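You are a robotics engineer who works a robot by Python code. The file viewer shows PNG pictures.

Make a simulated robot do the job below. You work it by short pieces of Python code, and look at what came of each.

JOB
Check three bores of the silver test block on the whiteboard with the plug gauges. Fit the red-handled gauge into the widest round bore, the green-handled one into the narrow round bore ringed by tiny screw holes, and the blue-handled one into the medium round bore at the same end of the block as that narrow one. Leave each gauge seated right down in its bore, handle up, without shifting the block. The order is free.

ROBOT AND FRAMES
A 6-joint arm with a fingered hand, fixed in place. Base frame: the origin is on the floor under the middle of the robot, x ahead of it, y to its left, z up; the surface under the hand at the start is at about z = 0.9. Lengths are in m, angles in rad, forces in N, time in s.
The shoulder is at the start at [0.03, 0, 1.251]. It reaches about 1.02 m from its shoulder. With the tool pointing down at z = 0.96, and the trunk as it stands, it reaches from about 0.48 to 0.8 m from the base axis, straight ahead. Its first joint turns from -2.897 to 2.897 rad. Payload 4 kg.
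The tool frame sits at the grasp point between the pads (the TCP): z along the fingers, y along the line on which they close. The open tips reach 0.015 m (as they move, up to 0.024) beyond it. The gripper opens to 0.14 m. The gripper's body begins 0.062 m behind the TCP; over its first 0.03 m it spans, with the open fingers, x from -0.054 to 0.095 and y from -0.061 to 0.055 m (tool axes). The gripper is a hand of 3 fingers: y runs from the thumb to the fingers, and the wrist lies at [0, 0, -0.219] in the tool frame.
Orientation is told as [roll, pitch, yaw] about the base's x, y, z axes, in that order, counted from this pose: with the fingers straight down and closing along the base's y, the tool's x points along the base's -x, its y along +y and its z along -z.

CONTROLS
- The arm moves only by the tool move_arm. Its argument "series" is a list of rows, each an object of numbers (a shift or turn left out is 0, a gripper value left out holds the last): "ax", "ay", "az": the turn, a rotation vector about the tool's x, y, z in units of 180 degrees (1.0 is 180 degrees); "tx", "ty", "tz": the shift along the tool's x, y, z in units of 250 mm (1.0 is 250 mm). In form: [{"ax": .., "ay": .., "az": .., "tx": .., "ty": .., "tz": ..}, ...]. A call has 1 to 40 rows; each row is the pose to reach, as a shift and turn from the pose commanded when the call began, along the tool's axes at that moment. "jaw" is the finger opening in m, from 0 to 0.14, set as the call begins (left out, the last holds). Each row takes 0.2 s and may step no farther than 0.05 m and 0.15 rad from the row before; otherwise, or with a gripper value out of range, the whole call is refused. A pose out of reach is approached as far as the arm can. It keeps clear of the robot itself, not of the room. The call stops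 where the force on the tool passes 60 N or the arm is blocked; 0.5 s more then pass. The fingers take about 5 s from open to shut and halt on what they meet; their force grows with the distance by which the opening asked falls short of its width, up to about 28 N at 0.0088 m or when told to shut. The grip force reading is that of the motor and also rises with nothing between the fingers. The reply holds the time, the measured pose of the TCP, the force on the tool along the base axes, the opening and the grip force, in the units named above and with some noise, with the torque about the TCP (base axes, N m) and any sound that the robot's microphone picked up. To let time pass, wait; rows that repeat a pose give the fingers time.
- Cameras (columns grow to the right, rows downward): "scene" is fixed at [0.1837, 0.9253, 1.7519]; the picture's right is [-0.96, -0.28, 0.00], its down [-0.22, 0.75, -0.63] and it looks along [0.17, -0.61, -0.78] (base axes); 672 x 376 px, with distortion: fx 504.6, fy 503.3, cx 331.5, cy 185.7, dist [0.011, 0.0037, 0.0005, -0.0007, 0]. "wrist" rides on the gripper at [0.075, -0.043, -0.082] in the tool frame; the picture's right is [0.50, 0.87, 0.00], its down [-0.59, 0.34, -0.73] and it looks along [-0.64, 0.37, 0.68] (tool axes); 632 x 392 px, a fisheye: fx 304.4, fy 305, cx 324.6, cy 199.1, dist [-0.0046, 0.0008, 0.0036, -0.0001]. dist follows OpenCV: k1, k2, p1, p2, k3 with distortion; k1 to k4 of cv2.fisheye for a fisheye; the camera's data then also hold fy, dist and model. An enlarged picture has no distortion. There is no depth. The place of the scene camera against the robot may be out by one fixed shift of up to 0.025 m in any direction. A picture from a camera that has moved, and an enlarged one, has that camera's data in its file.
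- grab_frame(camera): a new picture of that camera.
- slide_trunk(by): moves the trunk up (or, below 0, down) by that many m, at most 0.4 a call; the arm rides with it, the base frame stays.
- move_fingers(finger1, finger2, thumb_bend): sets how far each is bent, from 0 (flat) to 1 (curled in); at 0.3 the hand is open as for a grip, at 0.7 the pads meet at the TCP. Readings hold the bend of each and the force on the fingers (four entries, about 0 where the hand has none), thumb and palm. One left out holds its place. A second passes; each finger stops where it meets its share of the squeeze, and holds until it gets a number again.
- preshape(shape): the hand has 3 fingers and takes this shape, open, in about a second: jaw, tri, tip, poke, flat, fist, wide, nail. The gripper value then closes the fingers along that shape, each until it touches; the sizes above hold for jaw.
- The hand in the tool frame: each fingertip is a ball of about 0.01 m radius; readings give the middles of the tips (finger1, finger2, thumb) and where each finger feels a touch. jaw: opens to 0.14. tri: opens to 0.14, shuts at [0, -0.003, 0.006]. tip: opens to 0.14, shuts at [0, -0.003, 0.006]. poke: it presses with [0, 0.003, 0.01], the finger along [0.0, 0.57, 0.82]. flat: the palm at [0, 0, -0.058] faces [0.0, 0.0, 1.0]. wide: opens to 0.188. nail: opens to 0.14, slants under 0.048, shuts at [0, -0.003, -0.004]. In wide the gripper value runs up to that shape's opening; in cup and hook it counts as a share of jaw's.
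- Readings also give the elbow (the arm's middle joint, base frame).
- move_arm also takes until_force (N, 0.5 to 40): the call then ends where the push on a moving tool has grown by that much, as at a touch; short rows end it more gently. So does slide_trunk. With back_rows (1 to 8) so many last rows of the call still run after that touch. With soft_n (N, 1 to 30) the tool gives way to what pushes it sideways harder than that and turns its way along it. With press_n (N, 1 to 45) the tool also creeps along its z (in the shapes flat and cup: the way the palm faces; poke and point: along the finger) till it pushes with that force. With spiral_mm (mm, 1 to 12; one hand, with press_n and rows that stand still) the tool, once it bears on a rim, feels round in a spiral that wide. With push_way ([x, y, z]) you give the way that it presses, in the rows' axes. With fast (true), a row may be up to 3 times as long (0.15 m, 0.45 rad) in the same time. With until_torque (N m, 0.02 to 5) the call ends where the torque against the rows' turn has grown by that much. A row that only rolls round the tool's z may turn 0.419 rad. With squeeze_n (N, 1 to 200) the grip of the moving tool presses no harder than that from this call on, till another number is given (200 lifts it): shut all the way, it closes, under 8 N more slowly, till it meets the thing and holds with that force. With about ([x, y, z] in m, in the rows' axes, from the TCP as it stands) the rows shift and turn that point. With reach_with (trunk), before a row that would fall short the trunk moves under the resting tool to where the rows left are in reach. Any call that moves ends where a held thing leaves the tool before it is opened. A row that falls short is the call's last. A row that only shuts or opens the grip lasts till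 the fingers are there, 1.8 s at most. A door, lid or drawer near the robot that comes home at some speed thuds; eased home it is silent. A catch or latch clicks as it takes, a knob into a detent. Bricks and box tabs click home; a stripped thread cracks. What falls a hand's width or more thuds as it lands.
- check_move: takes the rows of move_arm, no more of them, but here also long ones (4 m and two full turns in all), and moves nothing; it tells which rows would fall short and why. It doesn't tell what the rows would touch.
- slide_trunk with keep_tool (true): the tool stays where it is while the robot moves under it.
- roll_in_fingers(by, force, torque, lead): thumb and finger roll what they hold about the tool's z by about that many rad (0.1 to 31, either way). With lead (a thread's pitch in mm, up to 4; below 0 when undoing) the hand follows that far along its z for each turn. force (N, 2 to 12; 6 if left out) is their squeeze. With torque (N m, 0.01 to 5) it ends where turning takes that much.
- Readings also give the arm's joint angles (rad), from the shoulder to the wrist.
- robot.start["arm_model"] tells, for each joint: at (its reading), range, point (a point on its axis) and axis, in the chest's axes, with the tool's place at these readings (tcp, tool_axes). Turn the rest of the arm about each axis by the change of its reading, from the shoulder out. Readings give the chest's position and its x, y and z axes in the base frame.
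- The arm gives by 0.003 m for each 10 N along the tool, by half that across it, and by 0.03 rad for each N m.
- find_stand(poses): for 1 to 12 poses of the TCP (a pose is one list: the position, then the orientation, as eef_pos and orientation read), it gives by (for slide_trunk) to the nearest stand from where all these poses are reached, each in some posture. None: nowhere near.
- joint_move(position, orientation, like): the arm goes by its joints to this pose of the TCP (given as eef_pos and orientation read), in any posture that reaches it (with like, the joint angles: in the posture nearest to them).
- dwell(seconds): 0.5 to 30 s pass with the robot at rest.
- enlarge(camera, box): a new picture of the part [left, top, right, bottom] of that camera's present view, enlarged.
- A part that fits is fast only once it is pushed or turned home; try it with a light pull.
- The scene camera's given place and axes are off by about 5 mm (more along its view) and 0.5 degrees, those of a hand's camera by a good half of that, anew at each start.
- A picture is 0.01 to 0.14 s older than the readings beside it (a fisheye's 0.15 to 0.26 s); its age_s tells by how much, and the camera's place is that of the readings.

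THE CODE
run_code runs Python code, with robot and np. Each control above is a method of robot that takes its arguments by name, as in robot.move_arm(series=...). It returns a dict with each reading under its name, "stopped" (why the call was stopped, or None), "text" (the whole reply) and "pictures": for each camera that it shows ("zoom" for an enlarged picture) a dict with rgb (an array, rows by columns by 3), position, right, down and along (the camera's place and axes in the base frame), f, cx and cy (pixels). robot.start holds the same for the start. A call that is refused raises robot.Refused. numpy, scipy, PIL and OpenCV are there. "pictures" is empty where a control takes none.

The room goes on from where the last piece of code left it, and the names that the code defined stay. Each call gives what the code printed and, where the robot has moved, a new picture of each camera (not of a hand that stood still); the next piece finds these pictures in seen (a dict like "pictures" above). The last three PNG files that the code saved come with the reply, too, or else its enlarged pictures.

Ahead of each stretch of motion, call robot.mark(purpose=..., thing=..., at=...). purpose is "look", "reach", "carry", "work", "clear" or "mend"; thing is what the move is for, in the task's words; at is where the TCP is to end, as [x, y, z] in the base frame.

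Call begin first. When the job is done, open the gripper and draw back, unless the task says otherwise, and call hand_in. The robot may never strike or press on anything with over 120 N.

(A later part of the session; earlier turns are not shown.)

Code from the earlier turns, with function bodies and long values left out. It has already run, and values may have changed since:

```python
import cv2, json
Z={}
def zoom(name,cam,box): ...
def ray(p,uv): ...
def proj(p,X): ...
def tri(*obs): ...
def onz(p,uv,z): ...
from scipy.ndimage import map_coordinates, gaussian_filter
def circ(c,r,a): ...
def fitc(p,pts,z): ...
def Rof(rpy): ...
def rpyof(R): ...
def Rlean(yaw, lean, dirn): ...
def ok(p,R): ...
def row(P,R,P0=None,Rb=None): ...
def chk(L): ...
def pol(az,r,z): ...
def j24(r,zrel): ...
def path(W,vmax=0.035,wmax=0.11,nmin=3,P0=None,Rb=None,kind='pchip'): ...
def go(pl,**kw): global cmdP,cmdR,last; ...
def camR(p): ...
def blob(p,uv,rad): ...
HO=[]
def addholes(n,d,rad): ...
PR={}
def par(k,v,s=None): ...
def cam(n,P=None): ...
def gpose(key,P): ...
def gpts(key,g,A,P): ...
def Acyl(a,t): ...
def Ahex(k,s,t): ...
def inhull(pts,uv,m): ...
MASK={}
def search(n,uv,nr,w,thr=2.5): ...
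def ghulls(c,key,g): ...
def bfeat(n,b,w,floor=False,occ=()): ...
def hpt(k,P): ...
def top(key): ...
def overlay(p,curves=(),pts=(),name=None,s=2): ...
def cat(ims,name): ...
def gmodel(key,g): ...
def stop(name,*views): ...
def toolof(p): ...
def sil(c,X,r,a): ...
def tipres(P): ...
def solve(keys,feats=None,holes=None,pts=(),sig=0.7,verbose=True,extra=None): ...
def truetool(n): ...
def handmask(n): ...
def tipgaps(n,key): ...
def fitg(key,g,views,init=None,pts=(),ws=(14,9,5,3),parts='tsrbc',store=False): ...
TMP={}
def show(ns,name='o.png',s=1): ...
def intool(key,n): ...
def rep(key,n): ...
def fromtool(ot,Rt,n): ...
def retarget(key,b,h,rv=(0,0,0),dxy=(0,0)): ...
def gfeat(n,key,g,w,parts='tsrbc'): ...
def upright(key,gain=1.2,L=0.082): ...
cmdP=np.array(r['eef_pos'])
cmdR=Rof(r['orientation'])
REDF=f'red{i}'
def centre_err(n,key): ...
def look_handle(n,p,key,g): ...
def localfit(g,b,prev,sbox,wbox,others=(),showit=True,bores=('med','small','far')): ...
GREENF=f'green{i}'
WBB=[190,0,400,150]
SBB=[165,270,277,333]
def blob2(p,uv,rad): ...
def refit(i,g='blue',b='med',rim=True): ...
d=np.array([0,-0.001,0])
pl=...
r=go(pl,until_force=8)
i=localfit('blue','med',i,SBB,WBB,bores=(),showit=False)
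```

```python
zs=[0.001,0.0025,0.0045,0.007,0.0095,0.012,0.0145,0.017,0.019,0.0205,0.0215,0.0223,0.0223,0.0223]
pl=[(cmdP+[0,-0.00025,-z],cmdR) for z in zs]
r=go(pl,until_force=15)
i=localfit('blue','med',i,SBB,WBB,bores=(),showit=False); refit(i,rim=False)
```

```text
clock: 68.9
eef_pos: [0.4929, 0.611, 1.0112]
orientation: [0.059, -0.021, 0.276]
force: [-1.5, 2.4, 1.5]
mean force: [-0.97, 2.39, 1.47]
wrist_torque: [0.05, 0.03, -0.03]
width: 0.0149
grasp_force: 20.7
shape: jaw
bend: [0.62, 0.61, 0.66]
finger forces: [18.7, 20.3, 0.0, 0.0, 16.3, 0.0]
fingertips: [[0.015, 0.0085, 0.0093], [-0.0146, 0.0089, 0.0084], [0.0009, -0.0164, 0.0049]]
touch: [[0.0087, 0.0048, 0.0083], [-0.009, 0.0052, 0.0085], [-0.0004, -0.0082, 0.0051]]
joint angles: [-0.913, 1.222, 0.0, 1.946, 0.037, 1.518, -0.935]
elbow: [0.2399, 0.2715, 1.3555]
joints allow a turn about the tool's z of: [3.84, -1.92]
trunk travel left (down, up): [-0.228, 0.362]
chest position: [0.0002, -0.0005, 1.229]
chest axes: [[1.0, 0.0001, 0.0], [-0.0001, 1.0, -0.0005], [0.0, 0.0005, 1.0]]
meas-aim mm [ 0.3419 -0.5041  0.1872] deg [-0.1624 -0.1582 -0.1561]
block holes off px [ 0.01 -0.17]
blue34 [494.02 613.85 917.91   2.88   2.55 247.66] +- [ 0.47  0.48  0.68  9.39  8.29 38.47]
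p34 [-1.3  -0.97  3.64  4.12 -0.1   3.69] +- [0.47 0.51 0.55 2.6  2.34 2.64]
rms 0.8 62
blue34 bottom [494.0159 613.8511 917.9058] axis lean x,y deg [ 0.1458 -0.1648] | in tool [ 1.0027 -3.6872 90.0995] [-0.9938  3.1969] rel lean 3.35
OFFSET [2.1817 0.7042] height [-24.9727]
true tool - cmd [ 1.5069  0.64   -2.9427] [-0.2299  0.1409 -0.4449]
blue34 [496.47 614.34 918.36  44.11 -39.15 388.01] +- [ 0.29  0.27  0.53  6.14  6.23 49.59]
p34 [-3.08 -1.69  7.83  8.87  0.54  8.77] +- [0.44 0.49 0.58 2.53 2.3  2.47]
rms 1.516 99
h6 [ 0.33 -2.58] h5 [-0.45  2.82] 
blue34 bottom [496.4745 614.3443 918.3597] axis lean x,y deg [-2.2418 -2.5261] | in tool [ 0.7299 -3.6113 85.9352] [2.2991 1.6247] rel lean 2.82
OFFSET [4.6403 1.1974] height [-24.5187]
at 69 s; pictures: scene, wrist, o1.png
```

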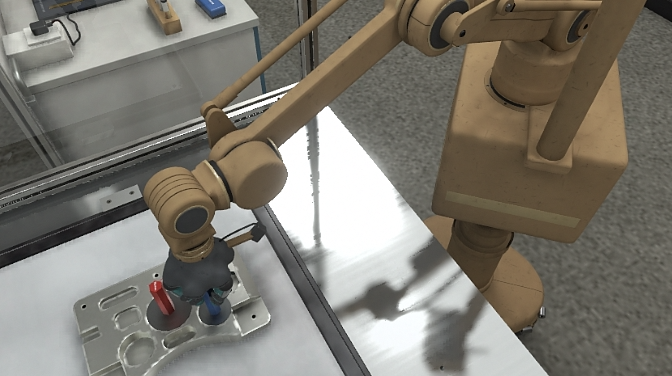

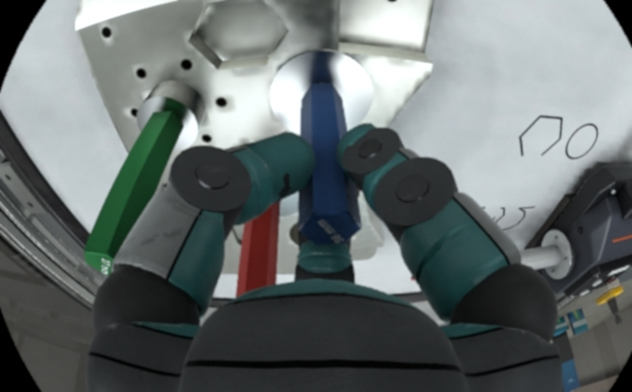

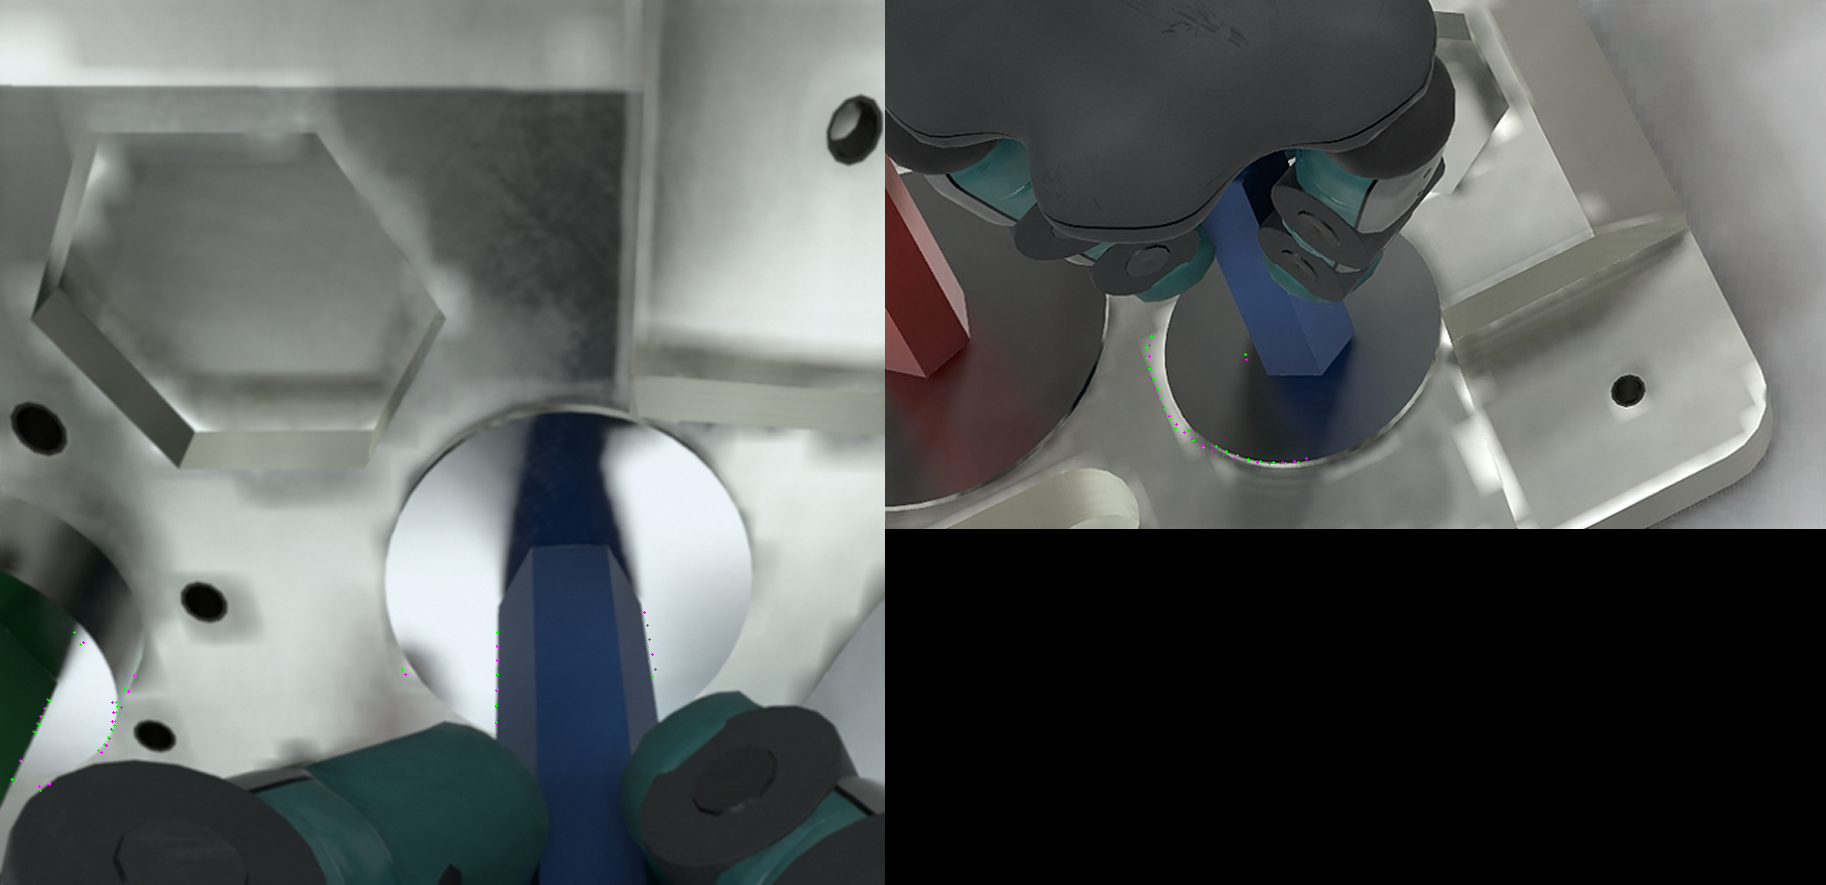

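```python
HO[:]=[h for h in HO if h[0]!='w34z']
Z['w34z']=robot.enlarge(camera='wrist',box=[160,0,420,160])['pictures']['zoom']; PR['p34'][:]=0
MASK['w34z']=[proj(Z['w34z'],np.array([sum(ray(Z['w34r'],q)) for q in m])) for m in MASK['w34r']]
for k in('h1','h5','h6','hs'):
    q=proj(cam('w34z'),hpt(k,PR))[0]; HO.append(('w34z',k,q))
PR['blue34']=np.array([*PR['b_med'][:2],PR['zb'][0]-0.021,0,0,0.266])
refit(34,rim=False)
```

```text
blue34 [491.83 612.97 920.67  -2.99  11.77 305.62] +- [ 0.09  0.09  0.13  2.45  2.74 12.9 ]
p34 [-0.78  1.24  1.24 13.18  3.15  3.85] +- [0.32 0.28 0.17 1.79 1.66 1.06]
rms 0.72 337
h1 [ 0.22 -1.1 ] h5 [-0.41  3.47] h6 [ 0.29 -1.33] hs [-0.3  -0.33] 
blue34 bottom [491.8255 612.9717 920.6698] axis lean x,y deg [0.6745 0.1715] | in tool [ 1.1864 -3.8262 89.8305] [-1.0857  3.2302] rel lean 3.41
OFFSET [-0.0087 -0.1752] height [-22.2086]
at 69 s; pictures: o1.png
```

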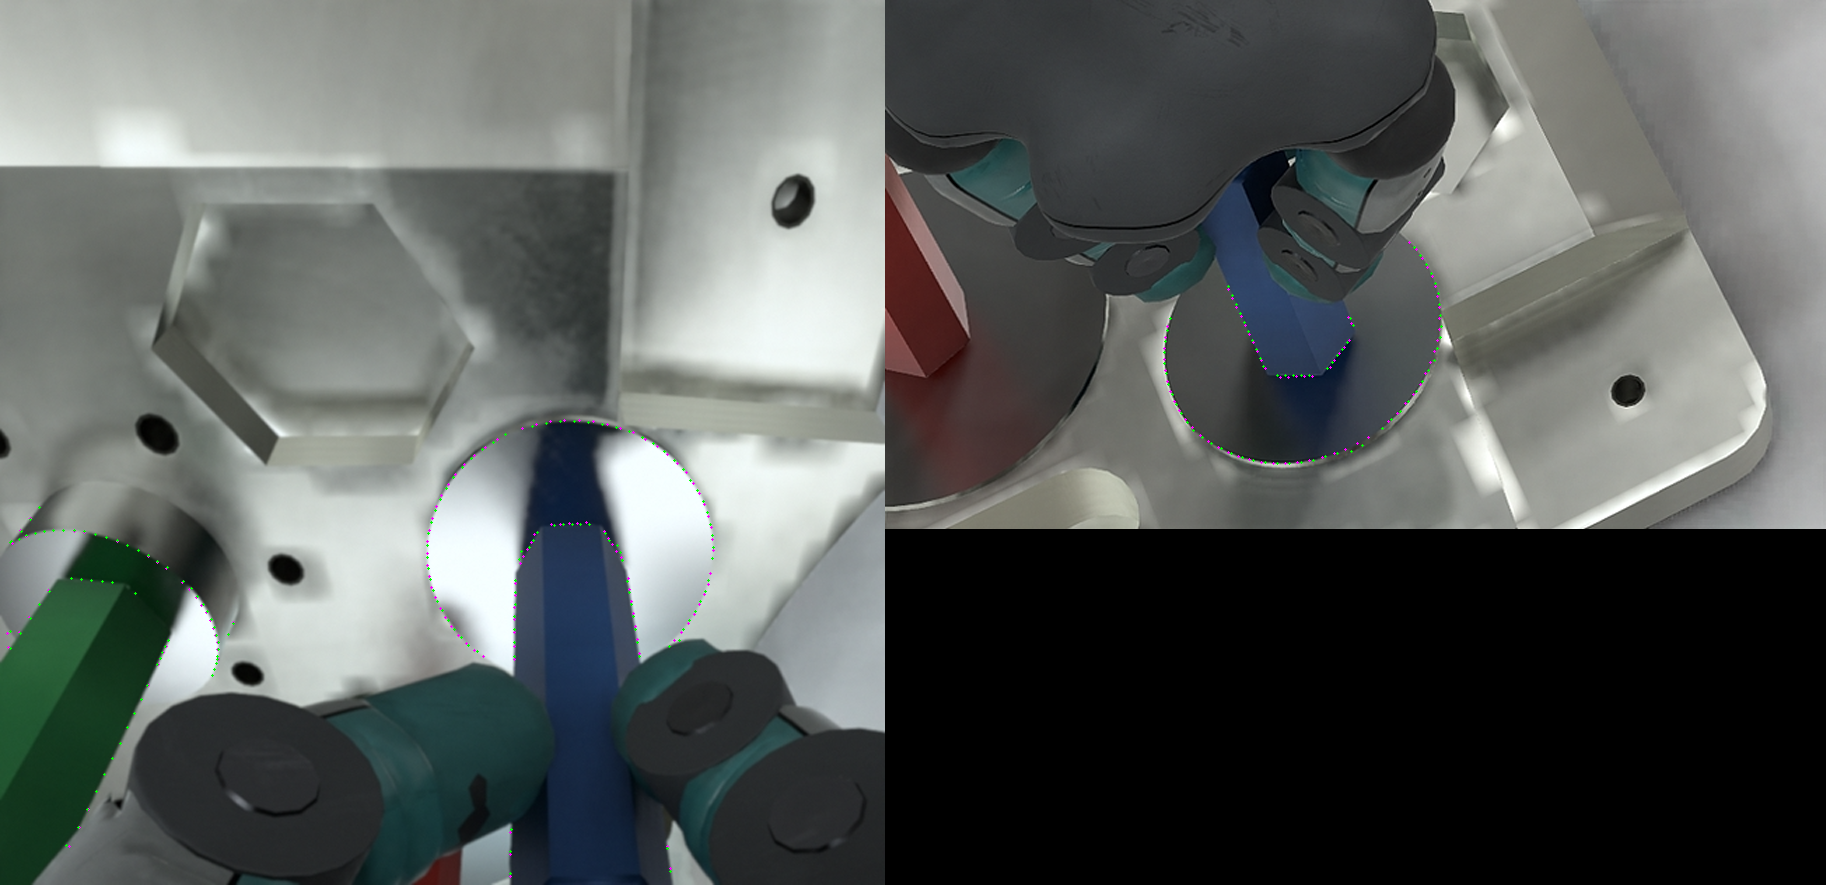

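```python
HO[:]=[h for h in HO if not(h[0]=='w34z' and h[1]=='h5')]
PR['p34'][:]=0; PR['blue34']=np.array([*PR['b_med'][:2],PR['zb'][0]-0.021,0,0,0.266])
refit(34,rim=False)
```

```text
blue34 [491.9  613.16 921.12  -0.67   0.59 271.17] +- [ 0.09  0.09  0.13  2.37  2.75 17.09]
p34 [ 0.25 -0.32 -0.02  0.57 -0.14 -0.76] +- [0.34 0.29 0.18 1.96 1.73 1.1 ]
rms 0.367 339
h1 [-0.06 -0.36] h6 [0.22 0.17] hs [ 0.08 -0.28] 
blue34 bottom [491.9004 613.1648 921.1194] axis lean x,y deg [0.0338 0.0384] | in tool [ 1.1404 -3.8228 90.0818] [-1.221   3.3577] rel lean 3.58
OFFSET [0.0662 0.0178] height [-21.759]
at 69 s; pictures: o1.png
```

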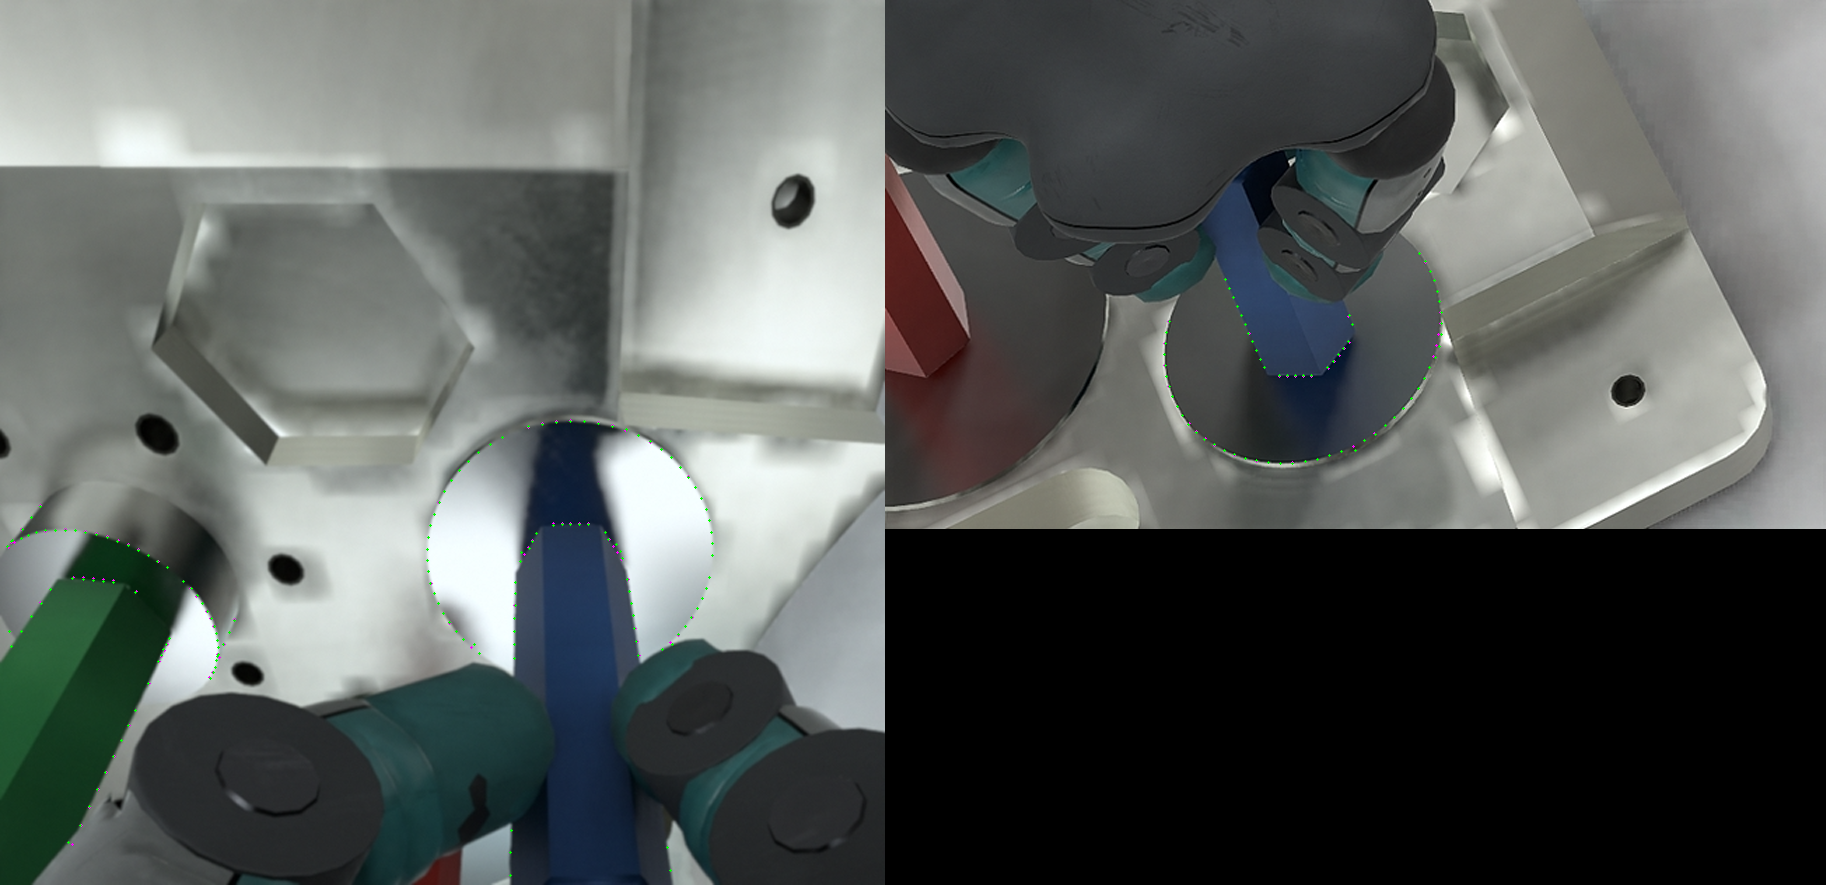

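```python
endP=np.array([0.44,0.47,1.14])
pl=path([(cmdP+[0,0,0.06],cmdR),(cmdP+[-0.012,-0.03,0.105],Rlean(16,0,0)),(endP,Rlean(16,0,0))])
t=chk(pl);print(len(pl),t); assert t.startswith('every')
robot.mark(purpose='clear',thing='blue-handled gauge',at=[float(x) for x in endP])
r=go([(cmdP,cmdR)],jaw=0.048)
assert r['width']>0.04
r=go(pl)
zoom('sF1','scene',[110,275,222,338]); zoom('sF2','scene',[140,230,252,293]); zoom('sF3','scene',SBB); zoom('sF4','scene',[70,285,182,348])
for n,g,b,k0 in(('sF1','red','big',REDF),('sF2','green','small',GREENF),('sF3','blue','med','blue34')):
    key=g+'F'; par(key,[*PR['b_'+b][:2],*PR[k0][2:]],[5e-5,5e-5,.01,.1,.1,.3]); fitg(key,g,[n],ws=(4,3))
    print(g,'depth incl. 1 mm chamfer',(PR['zb'][0]-PR[key][2])*1000+1,'bore depth',PR['d_'+b]*1000,'tilt deg',np.degrees(PR[key][3:5]))
for n,k in(('sF2','hc'),('sF3','hs'),('sF4','hf')):
    q=proj(cam(n),hpt(k,PR))[0]; print('block hole',k,'shift mm',((onz(cam(n),blob(Z[n],q,17),hpt(k,PR)[2])-hpt(k,PR))*1000).round(2))
cat([Z[n]['rgb'].astype(np.uint8) for n in('sF1','sF2','sF3')],'o1.png')
```

```text
9 every row is in reach
clock: 71.3
eef_pos: [0.493, 0.6108, 1.0117]
orientation: [0.057, -0.02, 0.276]
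force: [-0.9, -0.7, 0.9]
mean force: [-0.55, 0.73, -0.4]
wrist_torque: [-0.01, -0.01, -0.01]
width: 0.0489
grasp_force: 0.1
shape: jaw
bend: [0.57, 0.57, 0.56]
finger forces: [0.0, 0.1, 0.0, 0.1, 0.1, 0.1]
fingertips: [[0.0298, 0.0169, 0.0053], [-0.0292, 0.0173, 0.0051], [0.0003, -0.0338, 0.0049]]
joint angles: [-0.913, 1.22, 0.0, 1.944, 0.033, 1.52, -0.934]
elbow: [0.2399, 0.2715, 1.3555]
joints allow a turn about the tool's z of: [3.84, -1.92]
trunk travel left (down, up): [-0.228, 0.362]
chest position: [0.0005, -0.0007, 1.229]
chest axes: [[1.0, 0.0, -0.0002], [0.0, 1.0, -0.0004], [0.0002, 0.0004, 1.0]]
meas-aim mm [ 0.4419 -0.7041  0.6872] deg [-0.2883 -0.1345 -0.1583]
clock: 73.6
eef_pos: [0.4397, 0.4705, 1.1376]
orientation: [0.001, -0.002, 0.277]
force: [0.4, -0.1, 0.1]
wrist_torque: [-0.01, 0.02, 0.02]
width: 0.0488
grasp_force: 0.0
shape: jaw
bend: [0.56, 0.57, 0.56]
finger forces: [0.0, 0.1, 0.0, 0.1, 0.0, 0.0]
fingertips: [[0.0298, 0.0169, 0.0053], [-0.0292, 0.0173, 0.0051], [0.0003, -0.0338, 0.0049]]
joint angles: [-0.855, 0.668, 0.0, 2.056, 0.0, 1.567, -0.993]
elbow: [0.1771, 0.1693, 1.5146]
joints allow a turn about the tool's z of: [4.014, -1.92]
trunk travel left (down, up): [-0.228, 0.362]
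chest position: [0.0006, -0.0007, 1.229]
chest axes: [[1.0, 0.0, -0.0003], [0.0, 1.0, -0.0003], [0.0003, 0.0003, 1.0]]
meas-aim mm [-0.3  0.5 -2.4] deg [ 0.0866 -0.0945 -0.129 ]
sF1 5.98 times; it has an f, cx and cy of its own (378, 672, 3) {'f': 3018.2, 'cx': 1322.5, 'cy': -533.6}
sF2 5.98 times; it has an f, cx and cy of its own (378, 672, 3) {'f': 3018.2, 'cx': 1144.6, 'cy': -264.9}
sF3 5.98 times; it has an f, cx and cy of its own (378, 672, 3) {'f': 3018.2, 'cx': 995.3, 'cy': -504.5}
sF4 5.98 times; it has an f, cx and cy of its own (378, 672, 3) {'f': 3018.2, 'cx': 1559.7, 'cy': -592.7}
redF [ 567.23  634.38  921.07   -0.7     0.54 -996.99] +- [ 0.05  0.04  0.2   1.41  1.68 21.09]
rms 0.319 139
red depth incl. 1 mm chamfer 22.805394235868025 bore depth [22.8923] tilt deg [-0.0404  0.0308]
greenF [552.85 554.1  936.03  -0.17   0.72 135.91] +- [ 0.05  0.05  0.24  1.96  1.94 12.62]
rms 0.321 139
green depth incl. 1 mm chamfer 7.847692812770423 bore depth [7.8395] tilt deg [-0.0095  0.0413]
blueF [491.83 613.15 921.03  -0.27   0.35 266.07] +- [ 0.05  0.05  0.24  1.63  1.62 13.35]
rms 0.293 137
blue depth incl. 1 mm chamfer 22.852909454645577 bore depth [22.8563] tilt deg [-0.0152  0.0203]
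block hole hc shift mm [ 0.05 -0.    0.  ]
block hole hs shift mm [-0.   -0.03  0.  ]
block hole hf shift mm [-0.03 -0.    0.  ]
at 74 s; pictures: scene, wrist
```

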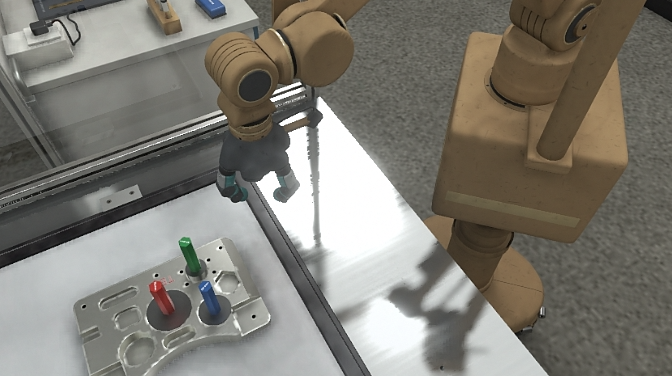

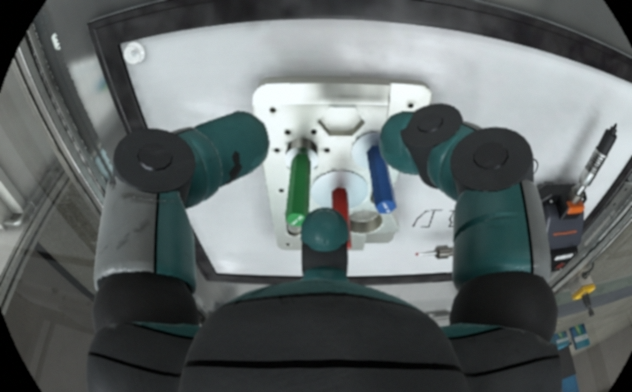

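Request:
hand_in()

```text
Handed in.
```

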